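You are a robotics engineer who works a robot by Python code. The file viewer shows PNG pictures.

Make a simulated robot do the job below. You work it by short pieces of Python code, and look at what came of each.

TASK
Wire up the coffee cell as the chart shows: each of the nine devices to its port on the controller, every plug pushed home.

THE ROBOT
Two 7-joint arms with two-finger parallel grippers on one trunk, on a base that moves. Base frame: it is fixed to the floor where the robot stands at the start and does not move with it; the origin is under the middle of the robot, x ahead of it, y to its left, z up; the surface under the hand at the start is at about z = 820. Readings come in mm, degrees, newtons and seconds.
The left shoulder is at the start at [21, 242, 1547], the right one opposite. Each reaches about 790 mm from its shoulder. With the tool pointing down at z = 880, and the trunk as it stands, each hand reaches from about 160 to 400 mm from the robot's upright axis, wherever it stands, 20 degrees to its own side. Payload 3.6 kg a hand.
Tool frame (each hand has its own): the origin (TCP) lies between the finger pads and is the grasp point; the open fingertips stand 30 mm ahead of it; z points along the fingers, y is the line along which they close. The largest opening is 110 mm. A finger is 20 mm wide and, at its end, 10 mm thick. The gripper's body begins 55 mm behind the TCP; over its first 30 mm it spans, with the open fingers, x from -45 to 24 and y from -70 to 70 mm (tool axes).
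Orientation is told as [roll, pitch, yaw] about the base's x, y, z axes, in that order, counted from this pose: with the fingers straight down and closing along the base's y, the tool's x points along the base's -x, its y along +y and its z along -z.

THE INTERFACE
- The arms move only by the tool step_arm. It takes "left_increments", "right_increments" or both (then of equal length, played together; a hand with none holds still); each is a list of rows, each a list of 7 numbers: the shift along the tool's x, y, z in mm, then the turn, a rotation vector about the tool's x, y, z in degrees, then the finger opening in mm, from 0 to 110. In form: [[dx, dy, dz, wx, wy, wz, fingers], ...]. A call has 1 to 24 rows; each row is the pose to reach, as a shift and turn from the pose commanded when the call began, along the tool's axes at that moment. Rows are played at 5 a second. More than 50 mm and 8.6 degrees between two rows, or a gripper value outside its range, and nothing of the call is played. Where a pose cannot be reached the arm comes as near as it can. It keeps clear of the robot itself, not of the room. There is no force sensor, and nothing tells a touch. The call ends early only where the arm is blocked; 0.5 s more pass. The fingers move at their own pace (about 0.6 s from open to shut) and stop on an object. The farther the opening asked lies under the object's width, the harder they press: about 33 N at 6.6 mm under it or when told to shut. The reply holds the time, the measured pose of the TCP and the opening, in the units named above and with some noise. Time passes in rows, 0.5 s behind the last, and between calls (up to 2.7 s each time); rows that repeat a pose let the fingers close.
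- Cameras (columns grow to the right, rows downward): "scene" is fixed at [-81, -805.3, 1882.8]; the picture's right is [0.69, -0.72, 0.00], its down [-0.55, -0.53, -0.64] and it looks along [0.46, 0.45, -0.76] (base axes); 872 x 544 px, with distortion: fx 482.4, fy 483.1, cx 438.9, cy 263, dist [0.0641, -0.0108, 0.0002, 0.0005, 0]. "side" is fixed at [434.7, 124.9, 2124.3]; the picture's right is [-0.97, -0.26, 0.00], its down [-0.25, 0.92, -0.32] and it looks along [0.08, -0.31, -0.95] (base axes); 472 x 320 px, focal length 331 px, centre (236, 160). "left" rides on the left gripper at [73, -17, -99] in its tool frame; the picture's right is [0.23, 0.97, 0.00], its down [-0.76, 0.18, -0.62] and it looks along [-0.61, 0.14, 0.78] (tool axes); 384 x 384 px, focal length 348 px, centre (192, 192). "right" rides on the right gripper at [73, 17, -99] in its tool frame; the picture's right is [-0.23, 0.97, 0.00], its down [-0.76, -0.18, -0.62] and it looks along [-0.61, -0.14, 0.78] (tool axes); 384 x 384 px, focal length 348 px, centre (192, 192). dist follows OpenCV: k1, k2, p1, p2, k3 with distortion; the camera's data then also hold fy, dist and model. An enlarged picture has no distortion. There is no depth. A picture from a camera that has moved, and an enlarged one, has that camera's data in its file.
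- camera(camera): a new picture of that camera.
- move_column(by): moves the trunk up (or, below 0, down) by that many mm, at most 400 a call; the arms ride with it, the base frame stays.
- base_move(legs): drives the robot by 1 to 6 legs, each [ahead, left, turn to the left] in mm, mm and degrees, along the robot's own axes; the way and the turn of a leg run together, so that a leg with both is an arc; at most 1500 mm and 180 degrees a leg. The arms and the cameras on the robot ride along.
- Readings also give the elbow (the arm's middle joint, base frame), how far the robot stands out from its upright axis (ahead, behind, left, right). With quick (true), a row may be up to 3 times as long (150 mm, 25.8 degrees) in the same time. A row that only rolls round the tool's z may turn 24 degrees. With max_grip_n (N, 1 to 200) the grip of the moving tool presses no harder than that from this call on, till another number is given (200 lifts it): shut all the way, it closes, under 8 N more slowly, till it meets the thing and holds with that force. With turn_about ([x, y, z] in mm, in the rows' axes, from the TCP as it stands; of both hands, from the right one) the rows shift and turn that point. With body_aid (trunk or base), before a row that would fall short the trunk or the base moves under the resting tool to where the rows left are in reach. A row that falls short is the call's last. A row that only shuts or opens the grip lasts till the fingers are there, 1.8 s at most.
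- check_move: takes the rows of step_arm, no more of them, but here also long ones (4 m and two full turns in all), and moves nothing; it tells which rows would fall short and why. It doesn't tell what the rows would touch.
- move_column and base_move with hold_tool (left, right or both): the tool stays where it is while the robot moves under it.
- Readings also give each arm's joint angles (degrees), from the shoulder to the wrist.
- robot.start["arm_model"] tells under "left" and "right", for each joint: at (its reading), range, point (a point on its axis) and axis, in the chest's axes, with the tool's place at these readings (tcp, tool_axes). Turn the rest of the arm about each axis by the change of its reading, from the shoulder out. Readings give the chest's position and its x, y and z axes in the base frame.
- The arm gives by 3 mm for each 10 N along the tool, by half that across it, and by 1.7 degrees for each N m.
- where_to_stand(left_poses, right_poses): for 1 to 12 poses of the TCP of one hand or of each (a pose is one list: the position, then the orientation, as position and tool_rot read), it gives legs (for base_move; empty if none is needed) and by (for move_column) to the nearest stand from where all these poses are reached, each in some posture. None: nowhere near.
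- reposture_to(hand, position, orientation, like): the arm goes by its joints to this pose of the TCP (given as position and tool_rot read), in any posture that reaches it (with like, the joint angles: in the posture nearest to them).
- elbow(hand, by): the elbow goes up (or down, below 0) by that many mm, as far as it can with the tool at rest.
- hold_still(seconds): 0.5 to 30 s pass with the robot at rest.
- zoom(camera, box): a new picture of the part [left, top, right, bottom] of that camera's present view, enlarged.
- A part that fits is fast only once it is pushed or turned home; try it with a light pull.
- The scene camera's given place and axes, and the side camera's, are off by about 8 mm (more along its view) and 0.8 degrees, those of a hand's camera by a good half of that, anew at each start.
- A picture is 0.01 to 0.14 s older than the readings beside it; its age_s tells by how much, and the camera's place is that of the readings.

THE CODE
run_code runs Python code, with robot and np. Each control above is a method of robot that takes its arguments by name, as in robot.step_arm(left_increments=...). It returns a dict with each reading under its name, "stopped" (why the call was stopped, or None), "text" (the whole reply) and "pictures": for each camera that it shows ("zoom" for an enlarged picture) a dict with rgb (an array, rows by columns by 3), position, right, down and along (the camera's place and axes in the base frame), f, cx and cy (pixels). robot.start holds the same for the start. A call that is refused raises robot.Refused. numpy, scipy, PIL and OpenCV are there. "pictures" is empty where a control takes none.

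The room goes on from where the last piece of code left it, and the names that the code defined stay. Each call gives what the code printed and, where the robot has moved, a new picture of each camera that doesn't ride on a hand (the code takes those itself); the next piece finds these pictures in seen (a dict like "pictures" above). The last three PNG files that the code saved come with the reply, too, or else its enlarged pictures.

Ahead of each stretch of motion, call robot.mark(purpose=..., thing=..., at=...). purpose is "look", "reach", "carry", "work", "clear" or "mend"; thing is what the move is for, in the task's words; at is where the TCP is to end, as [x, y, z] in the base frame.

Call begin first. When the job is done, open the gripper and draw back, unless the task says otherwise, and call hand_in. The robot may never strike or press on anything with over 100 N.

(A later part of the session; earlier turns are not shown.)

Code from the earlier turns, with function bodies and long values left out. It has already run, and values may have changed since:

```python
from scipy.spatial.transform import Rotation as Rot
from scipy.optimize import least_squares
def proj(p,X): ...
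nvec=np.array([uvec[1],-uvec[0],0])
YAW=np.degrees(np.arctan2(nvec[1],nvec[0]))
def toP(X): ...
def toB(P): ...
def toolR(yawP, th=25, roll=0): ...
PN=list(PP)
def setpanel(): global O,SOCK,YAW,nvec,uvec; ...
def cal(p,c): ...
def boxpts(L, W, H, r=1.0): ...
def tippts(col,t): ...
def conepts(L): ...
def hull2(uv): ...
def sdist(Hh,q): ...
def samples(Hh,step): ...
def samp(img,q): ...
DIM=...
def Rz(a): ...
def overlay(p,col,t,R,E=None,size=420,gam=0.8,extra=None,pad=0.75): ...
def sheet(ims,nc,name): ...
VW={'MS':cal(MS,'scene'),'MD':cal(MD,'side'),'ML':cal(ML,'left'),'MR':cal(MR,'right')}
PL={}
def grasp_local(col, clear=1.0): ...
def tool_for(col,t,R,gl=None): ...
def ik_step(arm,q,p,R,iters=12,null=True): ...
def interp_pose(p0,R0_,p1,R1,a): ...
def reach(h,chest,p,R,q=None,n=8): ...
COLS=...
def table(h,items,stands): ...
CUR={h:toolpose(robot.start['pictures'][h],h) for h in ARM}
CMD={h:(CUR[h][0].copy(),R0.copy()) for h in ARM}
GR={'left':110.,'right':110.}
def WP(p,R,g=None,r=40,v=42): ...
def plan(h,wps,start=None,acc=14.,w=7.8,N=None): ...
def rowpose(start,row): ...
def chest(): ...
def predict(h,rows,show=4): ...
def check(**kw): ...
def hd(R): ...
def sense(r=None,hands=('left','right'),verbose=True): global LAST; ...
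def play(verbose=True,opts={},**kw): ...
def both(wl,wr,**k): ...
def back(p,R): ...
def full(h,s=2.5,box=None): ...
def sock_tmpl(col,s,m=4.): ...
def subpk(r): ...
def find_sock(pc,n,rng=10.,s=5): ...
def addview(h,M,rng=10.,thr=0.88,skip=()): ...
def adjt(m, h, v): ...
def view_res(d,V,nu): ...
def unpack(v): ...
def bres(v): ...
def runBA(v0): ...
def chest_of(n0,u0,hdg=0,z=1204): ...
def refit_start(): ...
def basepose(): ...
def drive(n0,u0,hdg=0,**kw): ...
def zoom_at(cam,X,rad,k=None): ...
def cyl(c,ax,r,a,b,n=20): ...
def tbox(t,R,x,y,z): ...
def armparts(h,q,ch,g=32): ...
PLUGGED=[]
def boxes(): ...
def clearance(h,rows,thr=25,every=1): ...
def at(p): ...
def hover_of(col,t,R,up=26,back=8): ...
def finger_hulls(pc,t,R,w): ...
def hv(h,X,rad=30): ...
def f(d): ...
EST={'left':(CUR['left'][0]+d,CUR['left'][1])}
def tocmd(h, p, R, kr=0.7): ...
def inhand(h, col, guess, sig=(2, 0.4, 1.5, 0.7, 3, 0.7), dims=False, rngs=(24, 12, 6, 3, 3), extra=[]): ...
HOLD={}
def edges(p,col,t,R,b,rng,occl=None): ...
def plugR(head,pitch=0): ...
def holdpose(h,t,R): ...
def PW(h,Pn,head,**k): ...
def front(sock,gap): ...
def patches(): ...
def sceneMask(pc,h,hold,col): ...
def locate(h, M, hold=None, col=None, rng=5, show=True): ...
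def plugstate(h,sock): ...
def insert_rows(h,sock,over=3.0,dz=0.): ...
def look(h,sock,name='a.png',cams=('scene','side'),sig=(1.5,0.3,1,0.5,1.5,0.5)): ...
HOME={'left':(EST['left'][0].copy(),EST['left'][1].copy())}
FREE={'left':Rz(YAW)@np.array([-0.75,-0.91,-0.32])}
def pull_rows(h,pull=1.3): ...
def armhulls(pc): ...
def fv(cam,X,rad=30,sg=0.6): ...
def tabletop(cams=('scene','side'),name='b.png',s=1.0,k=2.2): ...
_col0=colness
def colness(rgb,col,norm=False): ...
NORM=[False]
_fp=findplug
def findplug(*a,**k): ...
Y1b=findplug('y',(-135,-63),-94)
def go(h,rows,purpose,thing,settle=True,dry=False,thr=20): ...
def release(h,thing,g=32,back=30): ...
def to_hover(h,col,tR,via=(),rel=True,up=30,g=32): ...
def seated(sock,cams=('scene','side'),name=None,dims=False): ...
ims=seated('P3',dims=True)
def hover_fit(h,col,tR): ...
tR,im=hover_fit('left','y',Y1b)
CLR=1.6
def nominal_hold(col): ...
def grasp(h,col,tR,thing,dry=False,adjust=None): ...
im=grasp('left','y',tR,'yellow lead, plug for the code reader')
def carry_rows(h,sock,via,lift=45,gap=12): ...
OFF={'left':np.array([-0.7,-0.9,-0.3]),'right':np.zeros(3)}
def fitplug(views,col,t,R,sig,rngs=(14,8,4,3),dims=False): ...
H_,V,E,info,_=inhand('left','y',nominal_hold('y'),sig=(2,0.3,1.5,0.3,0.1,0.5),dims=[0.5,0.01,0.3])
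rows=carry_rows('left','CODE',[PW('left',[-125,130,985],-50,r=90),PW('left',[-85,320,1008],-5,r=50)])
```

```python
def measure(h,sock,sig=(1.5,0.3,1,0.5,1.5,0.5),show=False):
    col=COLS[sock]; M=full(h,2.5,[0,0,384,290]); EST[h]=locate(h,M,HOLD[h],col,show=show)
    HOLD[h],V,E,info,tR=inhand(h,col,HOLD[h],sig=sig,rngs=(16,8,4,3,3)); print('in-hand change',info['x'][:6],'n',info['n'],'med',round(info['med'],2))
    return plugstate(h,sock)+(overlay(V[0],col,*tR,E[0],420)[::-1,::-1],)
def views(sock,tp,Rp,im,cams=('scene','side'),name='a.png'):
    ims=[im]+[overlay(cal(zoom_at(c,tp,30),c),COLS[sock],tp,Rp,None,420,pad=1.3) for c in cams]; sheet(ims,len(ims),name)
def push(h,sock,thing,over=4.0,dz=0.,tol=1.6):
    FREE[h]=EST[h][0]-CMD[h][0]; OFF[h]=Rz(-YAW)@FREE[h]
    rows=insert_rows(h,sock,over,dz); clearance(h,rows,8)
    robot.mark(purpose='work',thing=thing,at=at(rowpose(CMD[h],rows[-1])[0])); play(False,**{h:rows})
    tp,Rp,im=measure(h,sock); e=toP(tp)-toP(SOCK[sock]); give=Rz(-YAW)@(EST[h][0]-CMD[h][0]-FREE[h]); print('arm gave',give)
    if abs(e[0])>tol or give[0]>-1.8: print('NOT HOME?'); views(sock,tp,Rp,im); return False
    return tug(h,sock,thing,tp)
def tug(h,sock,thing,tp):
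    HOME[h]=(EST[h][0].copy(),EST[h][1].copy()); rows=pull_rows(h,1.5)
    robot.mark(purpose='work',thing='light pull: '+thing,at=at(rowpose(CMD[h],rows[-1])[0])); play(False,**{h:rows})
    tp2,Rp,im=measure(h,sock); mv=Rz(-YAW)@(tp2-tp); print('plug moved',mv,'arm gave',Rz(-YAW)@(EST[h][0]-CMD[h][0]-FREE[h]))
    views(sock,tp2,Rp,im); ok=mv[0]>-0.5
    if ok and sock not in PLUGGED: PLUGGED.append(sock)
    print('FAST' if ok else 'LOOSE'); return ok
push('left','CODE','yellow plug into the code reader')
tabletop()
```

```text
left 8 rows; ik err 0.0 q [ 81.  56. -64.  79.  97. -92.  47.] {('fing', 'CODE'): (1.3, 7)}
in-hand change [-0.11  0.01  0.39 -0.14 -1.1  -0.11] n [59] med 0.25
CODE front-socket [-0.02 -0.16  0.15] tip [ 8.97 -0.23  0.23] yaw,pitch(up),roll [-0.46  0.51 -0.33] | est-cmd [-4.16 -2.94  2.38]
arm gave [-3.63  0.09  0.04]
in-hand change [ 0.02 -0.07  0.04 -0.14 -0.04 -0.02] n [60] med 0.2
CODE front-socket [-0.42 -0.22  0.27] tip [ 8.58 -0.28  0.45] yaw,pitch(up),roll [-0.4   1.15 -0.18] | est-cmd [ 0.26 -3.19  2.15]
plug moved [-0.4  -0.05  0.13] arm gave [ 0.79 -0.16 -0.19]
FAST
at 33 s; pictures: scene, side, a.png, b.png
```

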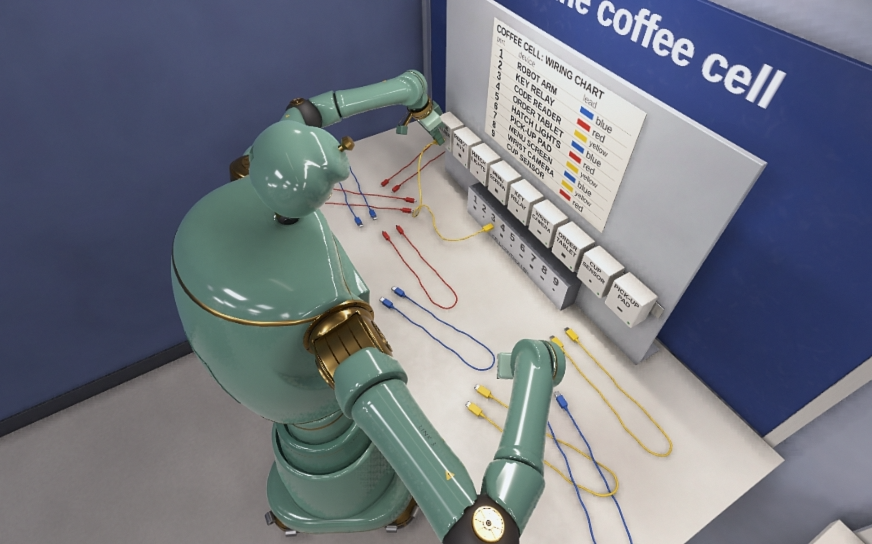

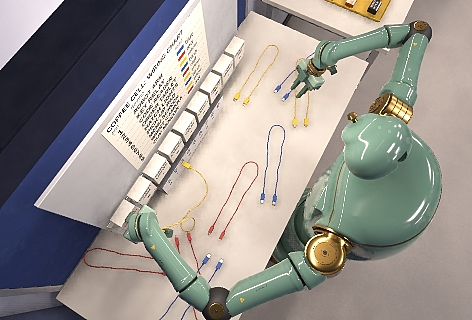

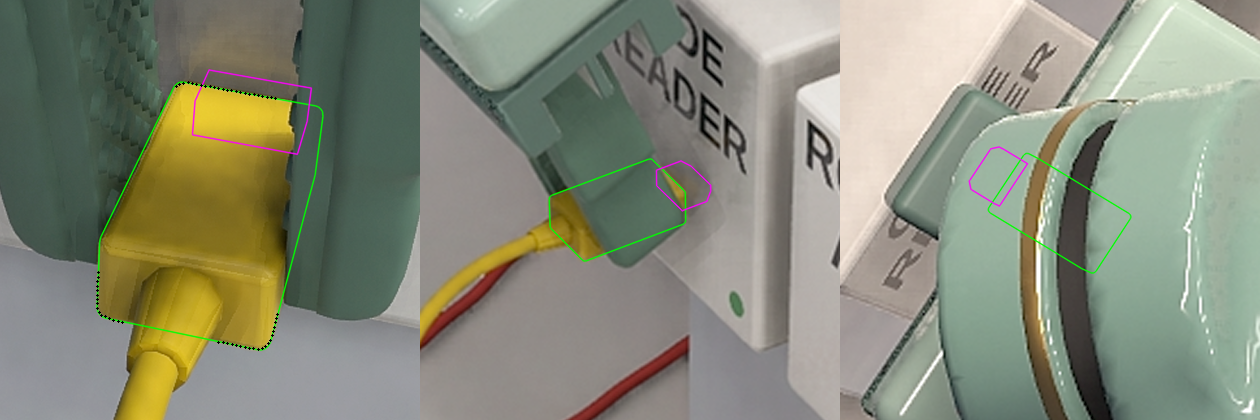

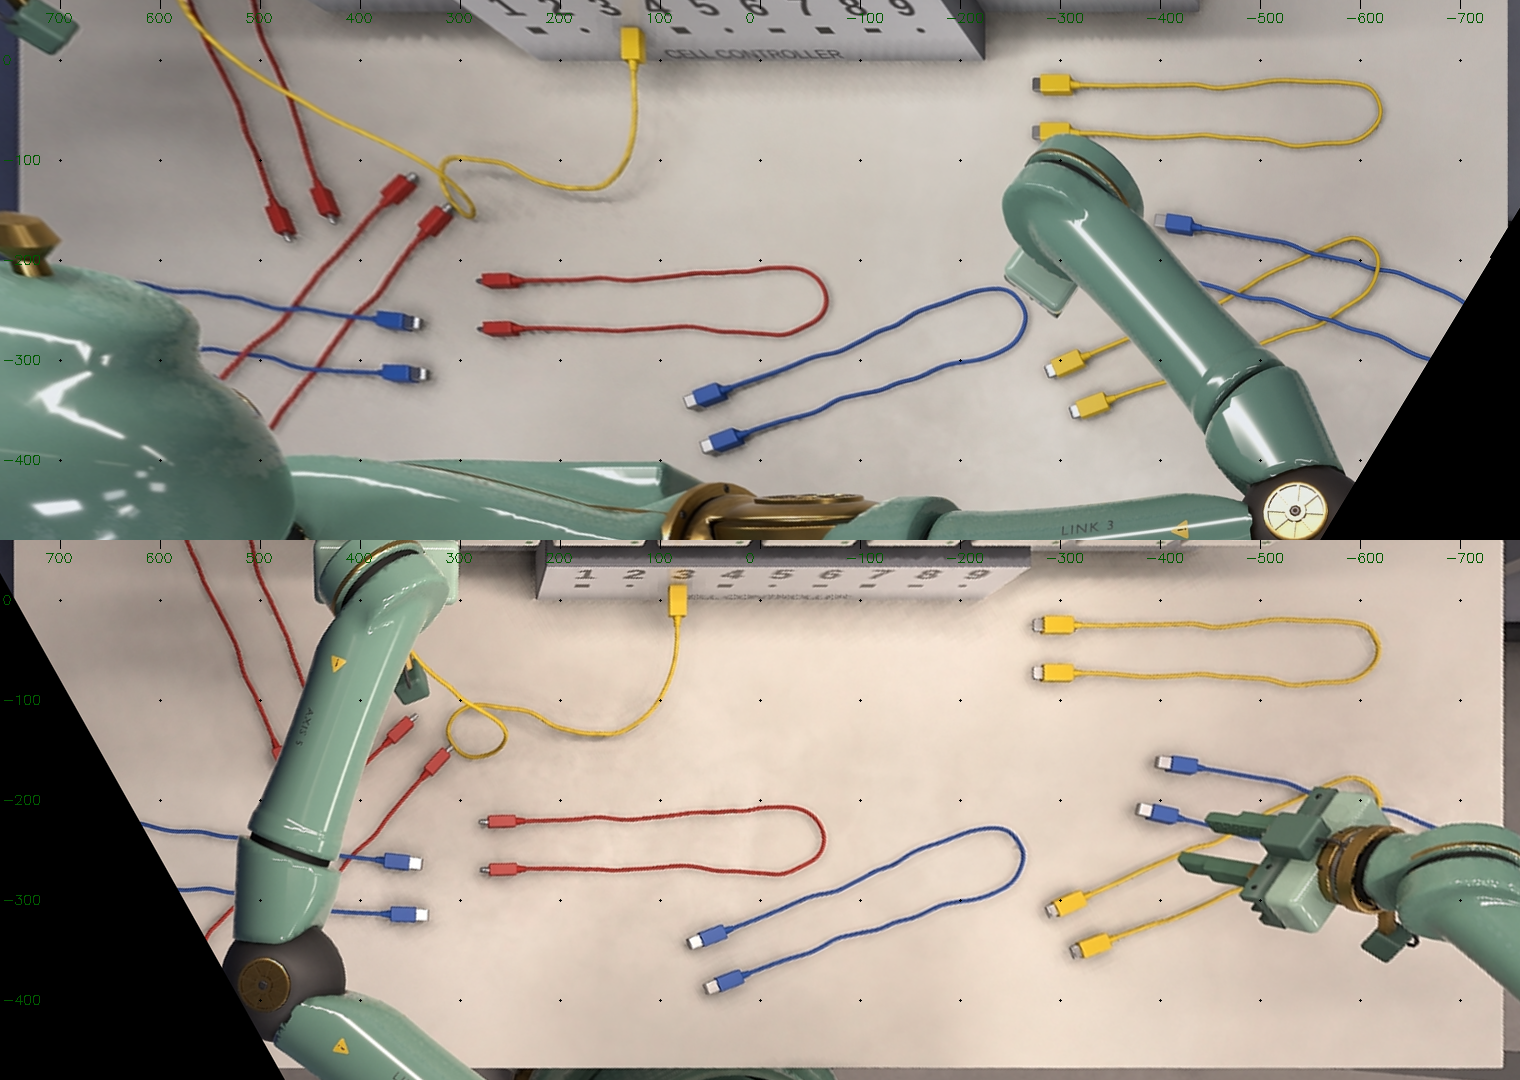

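```python
Y2b=findplug('y',(-74,-297),90,cams=('side',))
pre,w0=release('left','')
wl=[w0,WP(toB([-150,400,1070]),toolR(-15),r=60),WP(toB([-270,420,1030]),toolR(-45))]
hp,hR=hover_of('y',*Y2b); wr=[WP(hp+[0,0,22]-nvec*25,hR,g=32,r=25),WP(hp,hR,v=20)]
def go2(mv,purpose,thing,main,pre=None,dry=False):
    for h in mv:
        rows=np.vstack([mv[h],mv[h][-1]])
        if pre is not None: rows=np.vstack([[0,0,0,0,0,0,GR[h]],rows])
        mv[h]=rows; clearance(h,rows,20)
    c=check(**mv)
    if dry or 'every row is in reach' not in c: print(c); return
    robot.mark(purpose=purpose,thing=thing,at=at(rowpose(CMD[main],mv[main][-1])[0])); return play(**mv)
r=go2(both(wl,wr),'reach','second yellow lead, plug for port 6','right',pre=True)
ims=seated('CODE')
tR,im=hover_fit('right','y',Y2b); sheet(ims+[im],3,'a.png')
```

```text
plug front [ -73.24 -281.18  827.06] heading,pitch,roll [89.62  0.01 -0.02] n [58] med 0.19
left 12 rows; ik err 0.0 q [ 71. 104. -69. 115. 130. -74. -18.] {('fing', 'CODE'): (6.4, 0), ('fing', 'plugCODE'): (-5.5, 0)}
right 12 rows; ik err 0.0 q [  57.   37.  -44.   69.  111. -104.  -40.] {('body', 'PICK'): (15.7, 11)}
left at [-268.48  418.35 1030.7 ] [-44.89  24.92   0.13] | cam-cmd [ 1.06 -1.97  0.7 ] [ 0.13 -0.06  0.17] | read-cmd [ 1.31 -2.24 -0.2 ] w 31.8 q [ 75. 104. -71. 115. 129. -76. -16.] elbow [-613.  504. 1227.]
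right at [ -73.48 -319.35  881.4 ] [89.52 25.39 -0.13] | cam-cmd [-0.49 -1.94  0.92] [ 0.34 -0.19 -0.15] | read-cmd [-0.92 -2.88 -0.08] w 32.3 q [  55.   36.  -39.   69.  110. -108.  -38.] elbow [-358. -455. 1040.]
CODE seat offset [-0.    0.12 -0.1  -1.51 -1.25 -0.12  0.    0.    0.  ] sd [0.12 0.16 0.21] n [103, 99]
hover fit (plug frame) [-0.71 -0.78 -1.77 -0.02 -0.26  0.13] sd [0.29 0.05 0.2 ] n [159] 0.28
at 37 s; pictures: scene, side, a.png
```

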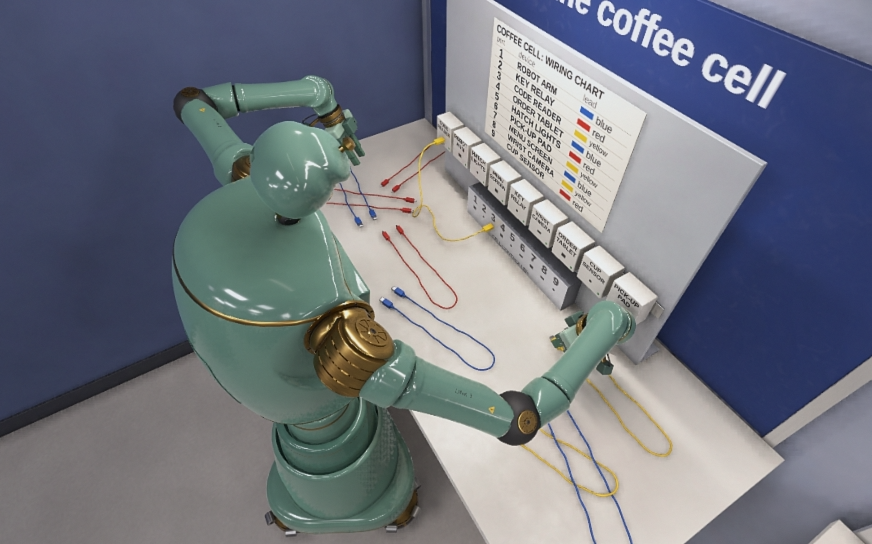

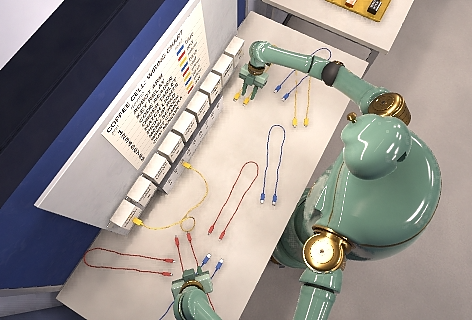

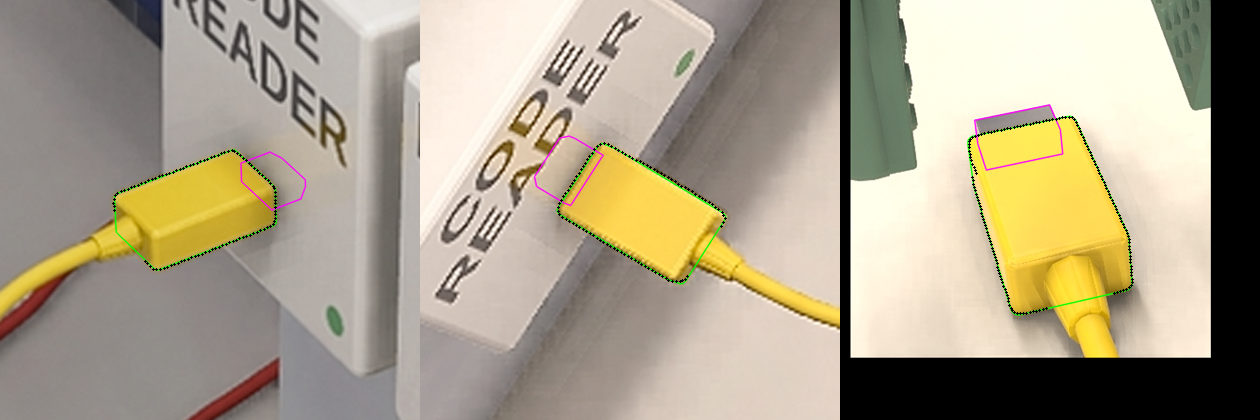

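```python
im=grasp('right','y',tR,'second yellow lead, plug for port 6')
OFF['right']=np.array([-0.5,-1.5,0.9])
rows=carry_rows('right','P6',[PW('right',[-90,-110,878],35,r=60)],lift=40)
r=go('right',rows,'carry','second yellow lead, plug for port 6')
look('right','P6');
```

```text
right 6 rows; ik err 0.0 q [  55.   34.  -43.   66.  107. -102.  -42.] {('fing', 'table'): (-1.1, 5)}
right at [ -72.84 -309.61  852.53] [90.08 24.76 -0.19] | cam-cmd [-0.62 -1.43  0.14] [-0.03 -0.24  0.15] | read-cmd [-0.1  -1.45  0.3 ] w 15.7 q [  54.   33.  -39.   66.  105. -104.  -42.] elbow [-362. -443. 1030.]
hold vs nominal [-1.06  0.06  0.09  0.01 -0.1   0.43] n [61] 0.3
right 19 rows; ik err 0.0 q [ 71.   5. -74.  72.  68. -98.  93.] {('fing', 'table'): (6.3, 0), ('body', 'CUP'): (20.0, 1), ('body', 'PICK'): (16.0, 1)}
right at [-46.65 -46.22 897.37] [-0.35 24.91 -0.04] | cam-cmd [ 0.4  -2.14 -0.29] [-0.03 -0.01  0.06] | read-cmd [ 1.28 -0.61  0.94] w 15.7 q [  60.   -1.  -54.   71.   56. -107.   86.] elbow [-313. -260. 1025.]
locate [('P4', 1.0), ('P5', 1.0), ('P5d', 0.99), ('P6d', 0.99), ('P8', 1.0), ('P8d', 1.0)] shift(n,u,z) [-1.63  1.24  2.98] [0.31 0.04 0.18] sd [0.2  0.17 0.22] res 2.9
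in-hand change [-0.15  0.12 -0.11 -0.04  0.    0.27] n [61] med 0.21
P6 front-socket [-21.41   1.13   1.63] tip [-12.41   1.21   1.61] yaw,pitch(up),roll [ 0.52 -0.11  0.22] | est-cmd [-0.71 -0.73  2.69]
at 42 s; pictures: scene, side, a.png
```

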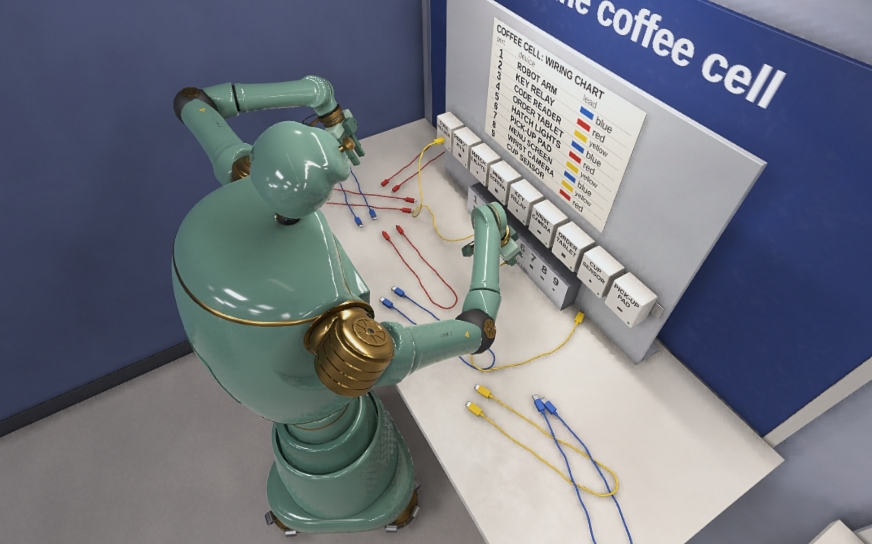

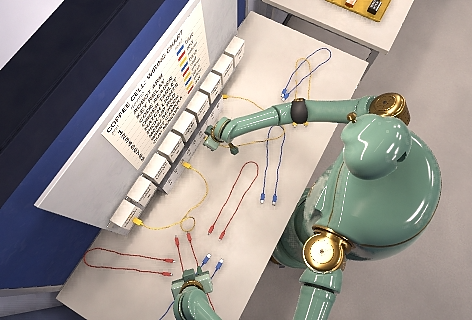

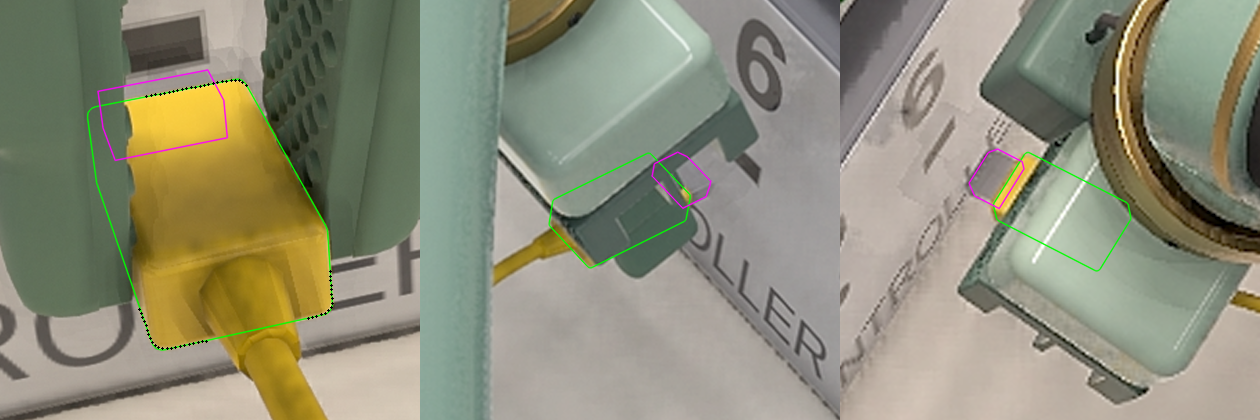

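```python
push('right','P6','yellow plug into port 6')
tabletop()
```

```text
right 8 rows; ik err 0.0 q [ 72.   2. -72.  63.  66. -94.  87.] {('fing', 'ctrl'): (0.6, 7)}
in-hand change [-0.1   0.06  0.41  0.04 -1.08  0.02] n [60] med 0.24
P6 front-socket [-0.65  0.1   0.59] tip [8.35 0.11 0.67] yaw,pitch(up),roll [0.07 0.46 0.23] | est-cmd [-4.96 -0.81  3.16]
arm gave [-4.25 -0.07  0.47]
in-hand change [ 0.02  0.01  0.01  0.07 -0.05  0.01] n [60] med 0.16
P6 front-socket [-0.79  0.09  0.65] tip [8.2  0.14 0.85] yaw,pitch(up),roll [0.29 1.27 0.52] | est-cmd [ 0.26 -0.97  2.39]
plug moved [-0.14 -0.01  0.06] arm gave [ 0.97 -0.23 -0.3 ]
FAST
at 45 s; pictures: scene, side, a.png, b.png
```

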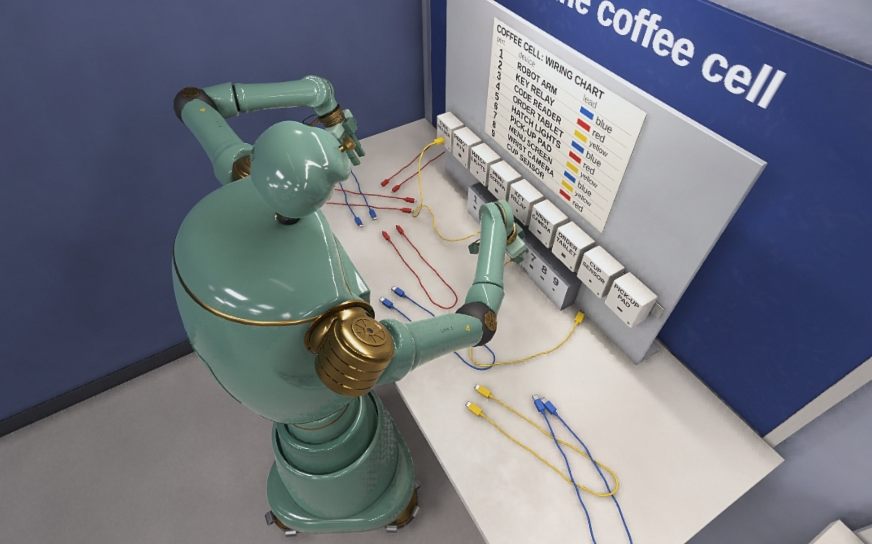

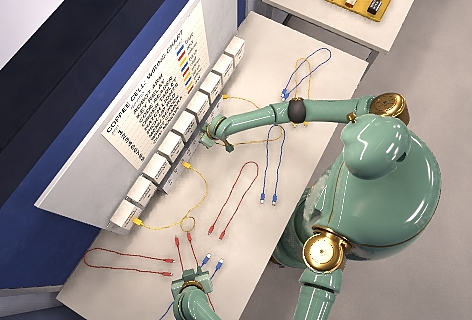

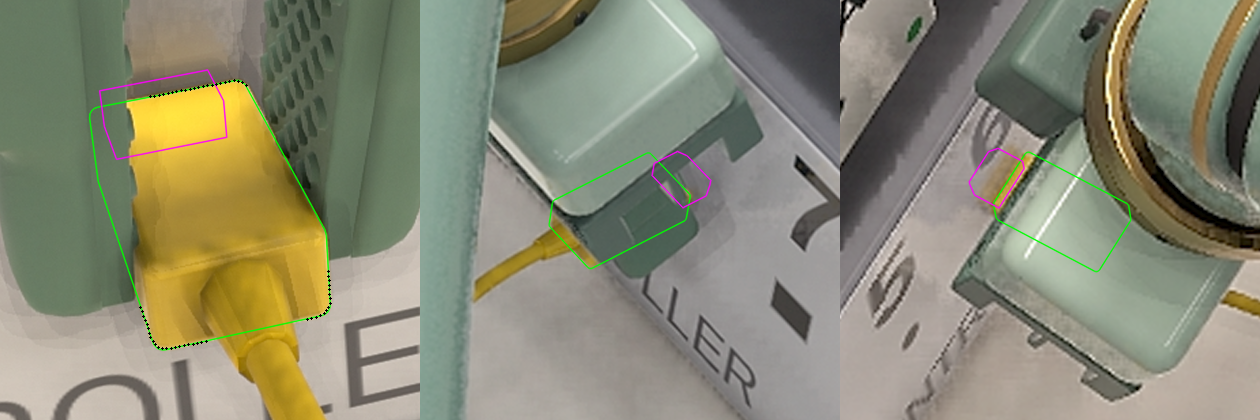

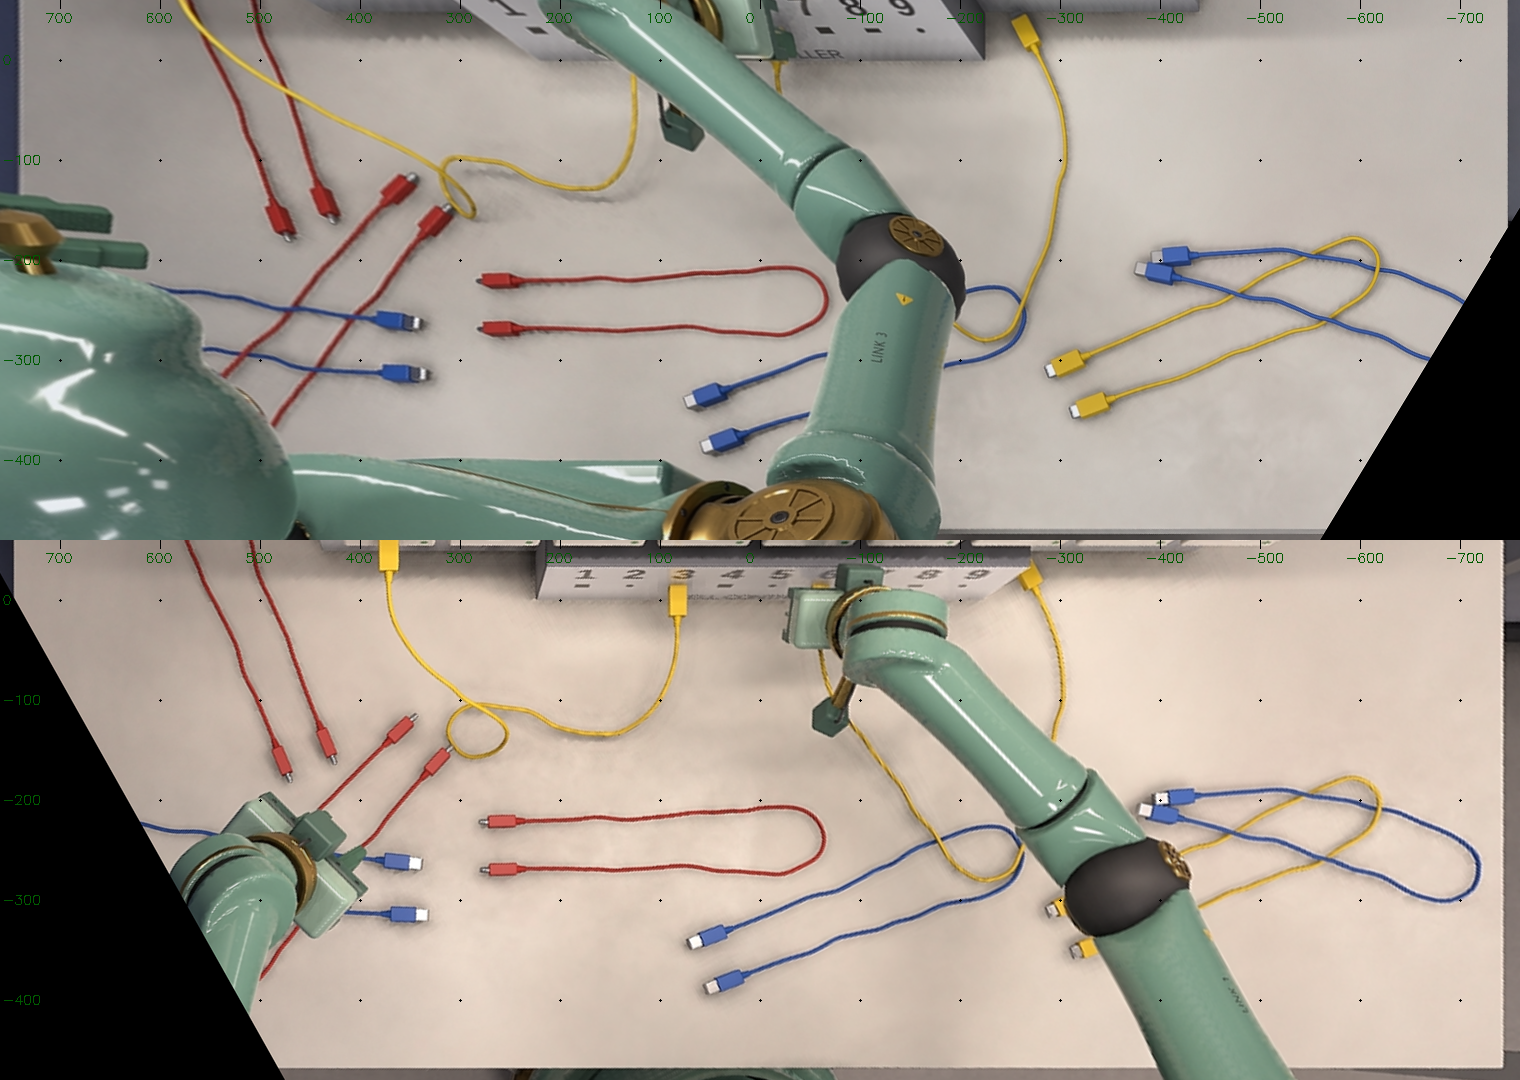

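```python
Y2a=findplug('y',(30,-264),28,cams=('scene',),name='a.png')
for th in (30,35,40):
    TH=th; gp,gR=tool_for('y',*Y2a,grasp_local('y',CLR))
    rows=plan('right',[WP(CMD['right'][0]+[0,0,25]-60*nvec,CMD['right'][1],g=26),WP(gp-Y2a[1][:,0]*60+[0,0,25],gR),WP(gp,gR)])
    clearance('right',rows[len(rows)//3:],30)
TH=25
```

```text
plug front [  38.61 -260.72  827.07] heading,pitch,roll [27.3   0.02 -0.1 ] n [121] med 0.22
right 8 rows; ik err 0.0 q [ 56.  29. -49.  69.  72. -72.  18.] {('fing', 'ctrl'): (20.0, 7), ('fing', 'table'): (1.6, 7), ('ring', 'CUP'): (18.1, 6), ('ring', 'PICK'): (21.8, 7), ('body', 'PICK'): (18.8, 5), ('bump', 'CUP'): (8.8, 6), ('bump', 'PICK'): (25.5, 5), ('fing', 'panel'): (7.2, 7), ('body', 'ctrl'): (21.4, 7), ('body', 'panel'): (17.9, 7), ('body', 'CUP'): (25.7, 6), ('bump', 'panel'): (20.1, 7), ('drum', 'CUP'): (26.1, 7)}
right 8 rows; ik err 0.0 q [ 54.  32. -49.  72.  70. -65.  17.] {('fing', 'ctrl'): (20.7, 7), ('fing', 'table'): (1.6, 7), ('body', 'PICK'): (26.4, 6), ('bump', 'CUP'): (14.8, 7), ('fing', 'panel'): (7.6, 7), ('ring', 'CUP'): (25.2, 7), ('bump', 'PICK'): (27.4, 6), ('body', 'ctrl'): (28.5, 7), ('body', 'panel'): (24.5, 7), ('bump', 'panel'): (27.6, 7)}
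right 8 rows; ik err 0.0 q [ 52.  34. -50.  75.  67. -57.  16.] {('fing', 'table'): (1.6, 7), ('bump', 'CUP'): (23.3, 7), ('fing', 'ctrl'): (21.0, 7), ('fing', 'panel'): (8.0, 7)}
at 45 s; pictures: a.png
```

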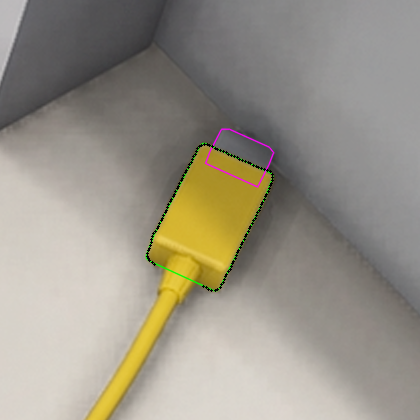

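```python
TH=35
hp,hR=hover_of('y',*Y2a,up=15,back=18); f=Y2a[1][:,0]
pre,w0=release('right','',28)
rows=np.vstack([pre,plan('right',[w0,WP(toB([-120,-230,915]),toolR(18,32),r=60),WP(hp-f*65+[0,0,8],hR,r=30,v=30),WP(hp,hR,v=20)])])
r=go('right',rows,'reach','second yellow lead, plug for the pick-up pad')
ims=seated('P6')
tR,im=hover_fit('right','y',Y2a); sheet(ims+[im],3,'a.png')
```

```text
right 16 rows; ik err 0.0 q [ 58.  39. -58.  79.  73. -62.  23.] {('bump', 'KEY'): (16.5, 0), ('bump', 'WRIST'): (17.0, 0), ('fing', 'ctrl'): (6.1, 0), ('fing', 'plugP6'): (-6.3, 0), ('fing', 'table'): (16.0, 15), ('bump', 'CUP'): (17.4, 15)}
right at [  -7.91 -285.39  867.8 ] [27.32 35.05 -0.11] | cam-cmd [-1.75 -1.05 -0.54] [ 0.01 -0.03 -0.05] | read-cmd [-0.43 -2.21 -1.84] w 27.7 q [ 49.  33. -41.  79.  69. -72.  19.] elbow [-374. -446. 1009.]
P6 seat offset [-0.13  0.05  0.34 -0.63 -0.96 -0.25  0.   -0.    0.  ] sd [0.13 0.15 0.25] n [116, 79]
hover fit (plug frame) [ 0.95 -0.67 -2.17 -0.08 -0.11  0.27] sd [0.35 0.04 0.14] n [169] 0.22
at 48 s; pictures: scene, side, a.png
```

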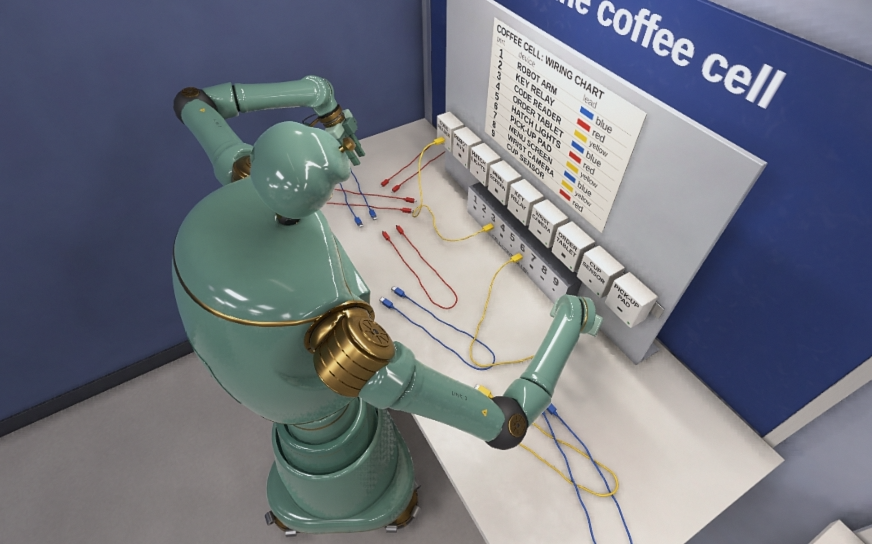

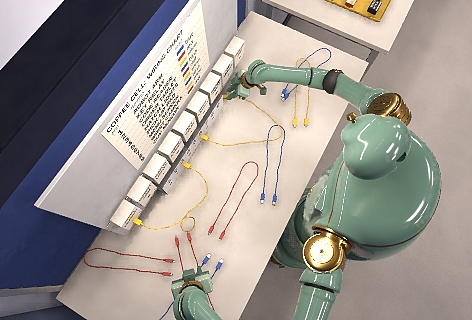

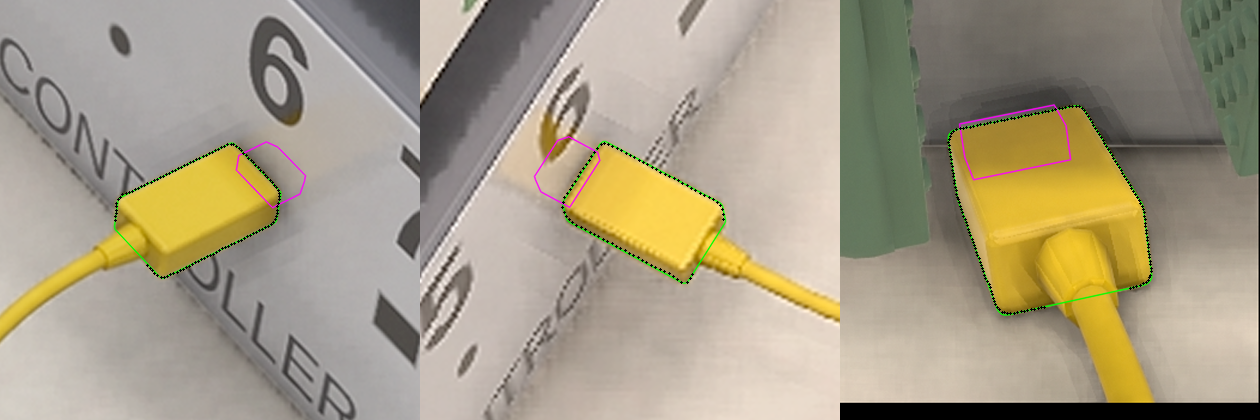

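```python
def grasp(h,col,tR,thing,dry=False,app=(0,10)):
    EST[h]=CUR[h]; t,R=tR; R=Rz(np.degrees(np.arctan2(R[1,0],R[0,0])))
    gp,gR=tool_for(col,t,R,grasp_local(col,CLR)); p,Rc=tocmd(h,gp,gR)
    rows=plan(h,[WP(p-R[:,0]*app[0]+[0,0,app[1]],Rc,r=6,v=15),WP(p,Rc,v=9)],acc=8); rows=np.vstack([rows,rows[-1],np.r_[rows[-1][:6],0]])
    go(h,rows,'reach',thing,settle=False,dry=dry,thr=12)
    if dry: return
    HOLD[h],V,E,info,(t,R)=inhand(h,col,nominal_hold(col),sig=(2,0.3,1.5,0.7,1.0,0.7)); print('hold vs nominal',info['x'][:6],'n',info['n'],round(info['med'],2))
    return overlay(V[0],col,t,R,E[0],420)[::-1,::-1]
im=grasp('right','y',tR,'second yellow lead, plug for the pick-up pad',app=(5,5))
rows=carry_rows('right','PICK',[PW('right',[18,-272,836],27,r=12,v=16),PW('right',[-48,-310,880],18,r=45,v=32),PW('right',[-58,-358,1003],2,r=25)],lift=0)
go('right',rows,'','',dry=True,thr=25)
```

```text
right 6 rows; ik err 0.0 q [ 52.  29. -43.  71.  68. -68.  15.] {('fing', 'table'): (-0.0, 5), ('fing', 'panel'): (4.4, 4)}
right at [  11.61 -276.29  852.82] [27.76 34.96 -0.12] | cam-cmd [-1.   -1.51  0.5 ] [-0.09 -0.    0.09] | read-cmd [-1.55 -2.35  0.78] w 15.5 q [ 51.  29. -42.  71.  68. -69.  14.] elbow [-355. -423. 1009.]
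hold vs nominal [ 0.63  0.16 -0.98  0.43 -0.34  0.55] n [71] 0.26
right 12 rows; ik err 0.0 q [  62.   52.  -44.  104.   81. -100.   70.] {('bump', 'CUP'): (14.8, 0), ('fing', 'panel'): (16.7, 0), ('fing', 'table'): (2.8, 0)}
every row is in reach
at 50 s; pictures: scene, side, 547_zoom.png
```

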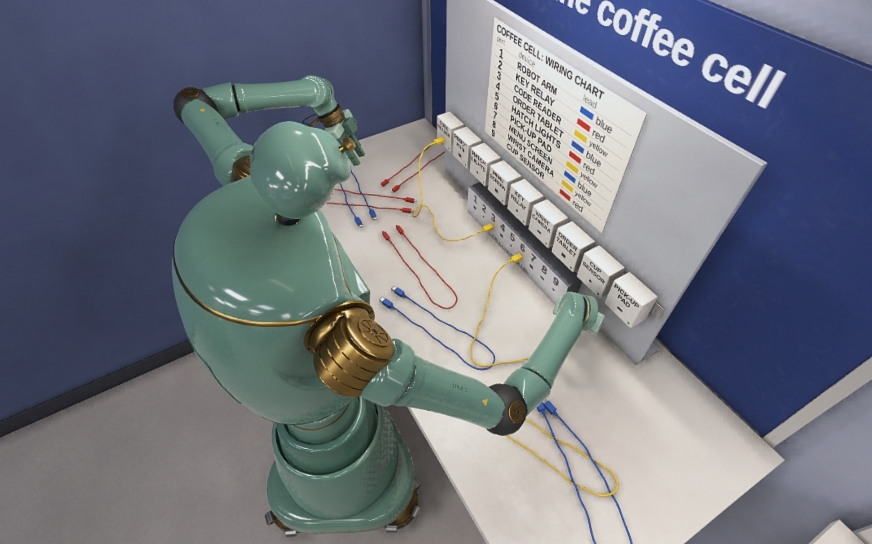

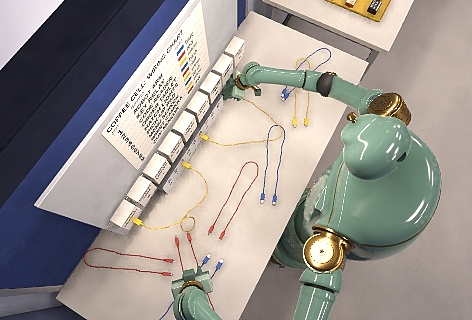

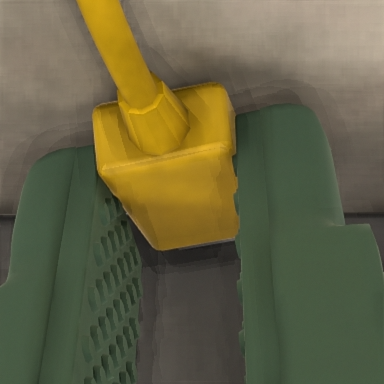

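```python
r=go('right',rows,'carry','second yellow lead, plug for the pick-up pad'); TH=25
look('right','PICK');
```

```text
right 12 rows; ik err 0.0 q [  62.   52.  -44.  104.   81. -100.   70.] {('bump', 'CUP'): (14.8, 0), ('fing', 'panel'): (16.7, 0), ('fing', 'table'): (2.8, 0)}
right at [ -54.45 -367.33 1030.58] [-0.21 34.65 -0.43] | cam-cmd [-1.28 -0.96 -0.05] [ 0.08 -0.01  0.1 ] | read-cmd [-0.73 -0.81 -0.03] w 15.5 q [  57.   49.  -36.  104.   80. -105.   68.] elbow [-385. -514. 1077.]
locate [('CUP', 1.0), ('CUPled', 0.99), ('CUPt2', 0.98), ('PICKt2', 0.99)] shift(n,u,z) [-1.21  1.03  1.62] [0.22 0.06 0.09] sd [0.2  0.29 0.22] res 2.2
in-hand change [ 0.05  0.08  0.    0.17 -0.22  0.19] n [70] med 0.28
PICK front-socket [-22.5    0.83  -1.18] tip [-13.5    0.89  -1.17] yaw,pitch(up),roll [0.37 0.1  0.44] | est-cmd [-2.2  -0.22  1.57]
at 53 s; pictures: scene, side, a.png
```

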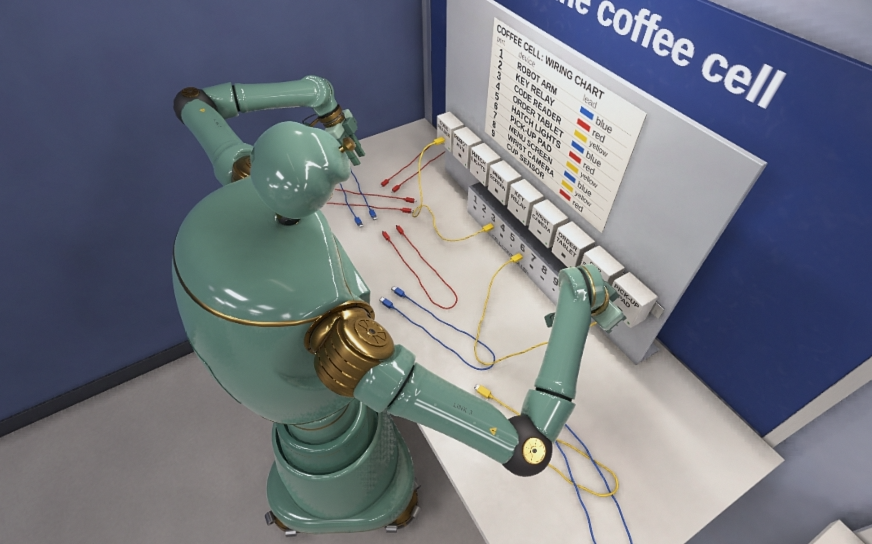

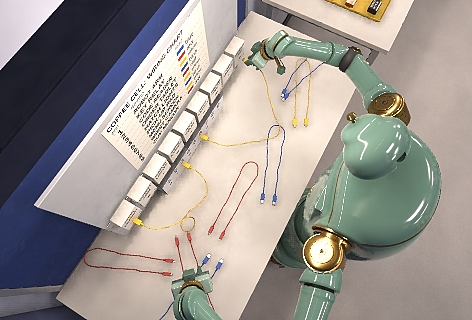

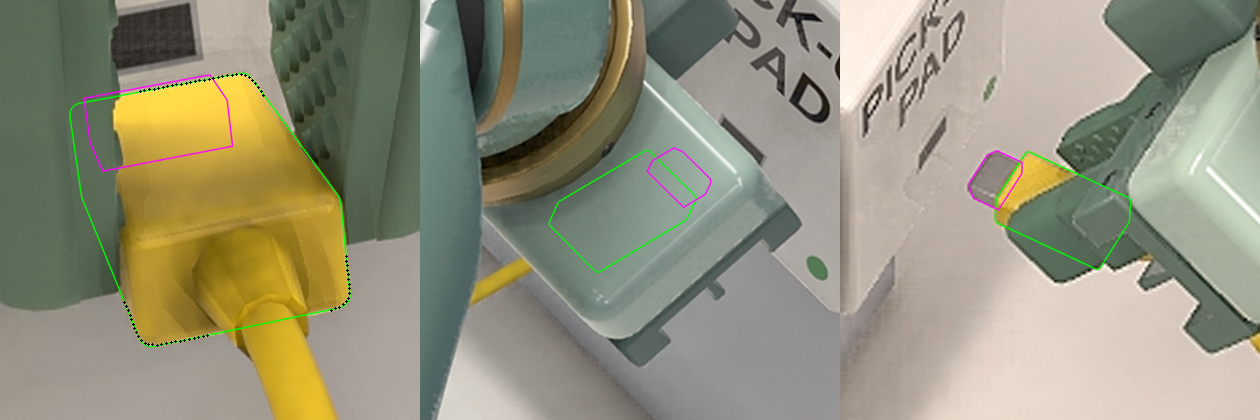

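```python
push('right','PICK','yellow plug into the pick-up pad')
tabletop()
```

```text
right 8 rows; ik err 0.0 q [ 66.  49. -47.  97.  80. -99.  66.] {('fing', 'PICK'): (1.7, 6)}
in-hand change [-0.03 -0.01  0.22  0.08 -0.49 -0.03] n [71] med 0.23
PICK front-socket [0.03 0.15 0.37] tip [9.03 0.11 0.38] yaw,pitch(up),roll [-0.24  0.02 -0.29] | est-cmd [-5.91  0.24  1.99]
arm gave [-3.71  0.46  0.42]
in-hand change [-0.08 -0.    0.04  0.08  0.01 -0.01] n [71] med 0.21
PICK front-socket [-0.15  0.12  0.44] tip [8.85 0.08 0.51] yaw,pitch(up),roll [-0.29  0.42 -0.25] | est-cmd [-1.   -0.2   1.37]
plug moved [-0.18 -0.02  0.07] arm gave [ 1.2   0.02 -0.2 ]
FAST
at 55 s; pictures: scene, side, a.png, b.png
```

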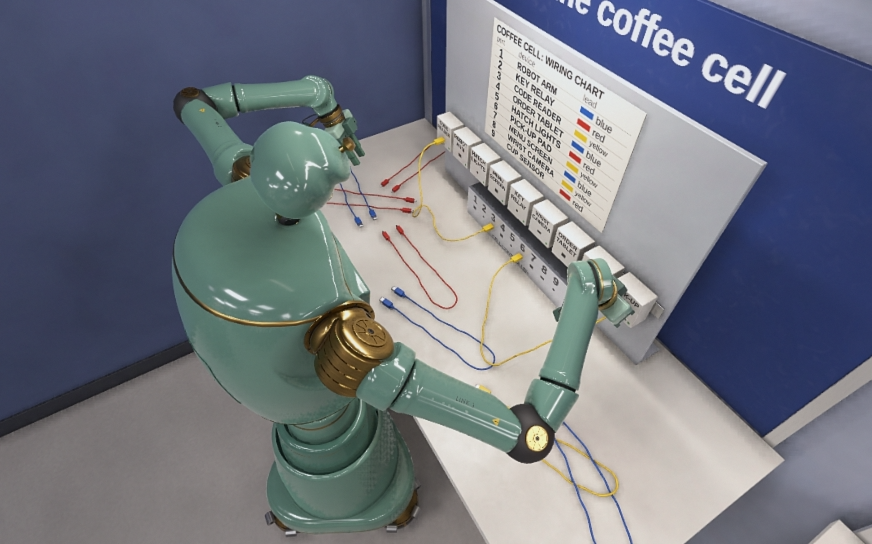

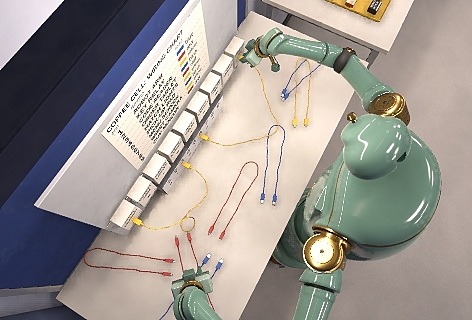

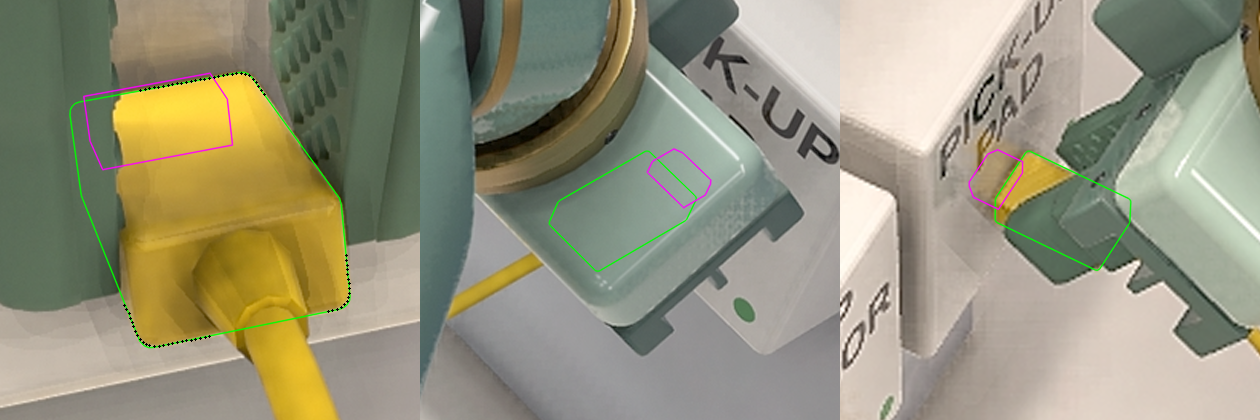

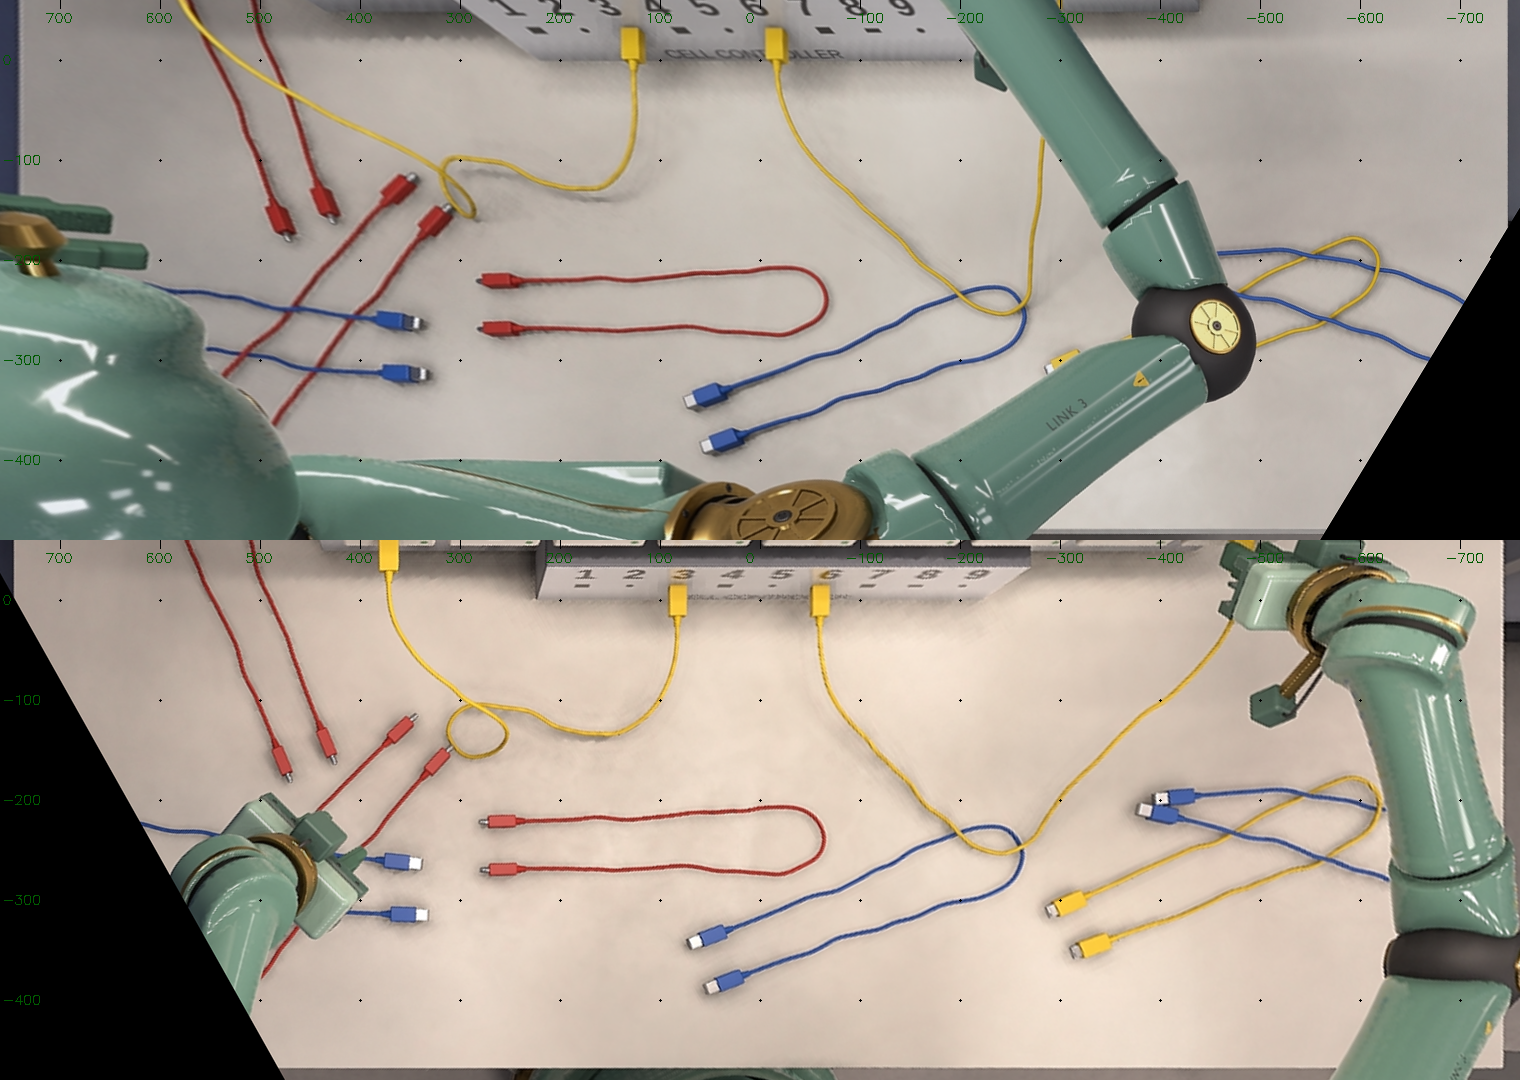

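```python
NORM[0]=True
for col in 'yrb':
    ns=[n for n in PN if n[0].lower()==col and n not in('B3a','B3b')]
    x=np.r_[DIM[col]['b'],np.array([np.r_[PL[n][0],PL[n][1]] for n in ns]).ravel()]
    for rng in (6,4,3,3):
        E={(i,v):edges(VW[v],col,x[3+4*i:6+4*i],Rz(x[6+4*i]),x[:3],rng) for i,n in enumerate(ns) for v in ('MS','MD')}
        def f(x):
            B=boxpts(*x[:3]); return np.concatenate([sdist(hull2(proj(VW[v],x[3+4*i:6+4*i]+B@Rz(x[6+4*i]).T)),e) for (i,v),e in E.items() if len(e)])
        s_=least_squares(f,x,loss='soft_l1',f_scale=0.3,max_nfev=15); x=s_.x
    print(col,x[:3],np.median(abs(s_.fun)),x[5::4]-x[2]/2)
NORM[0]=False
```

```text
y [29.43 16.56  9.83] 0.1340854037697916 [820.9  820.86 820.76 820.76 821.04 821.08]
r [27.32 11.89 11.16] 0.12169540679485635 [821.08 821.21 821.03 821.03 820.7  820.92]
b [25.24 14.84 12.57] 0.10608050578093753 [820.58 820.98 821.09 821.21]
at 55 s; pictures: none, as the robot has not moved
```

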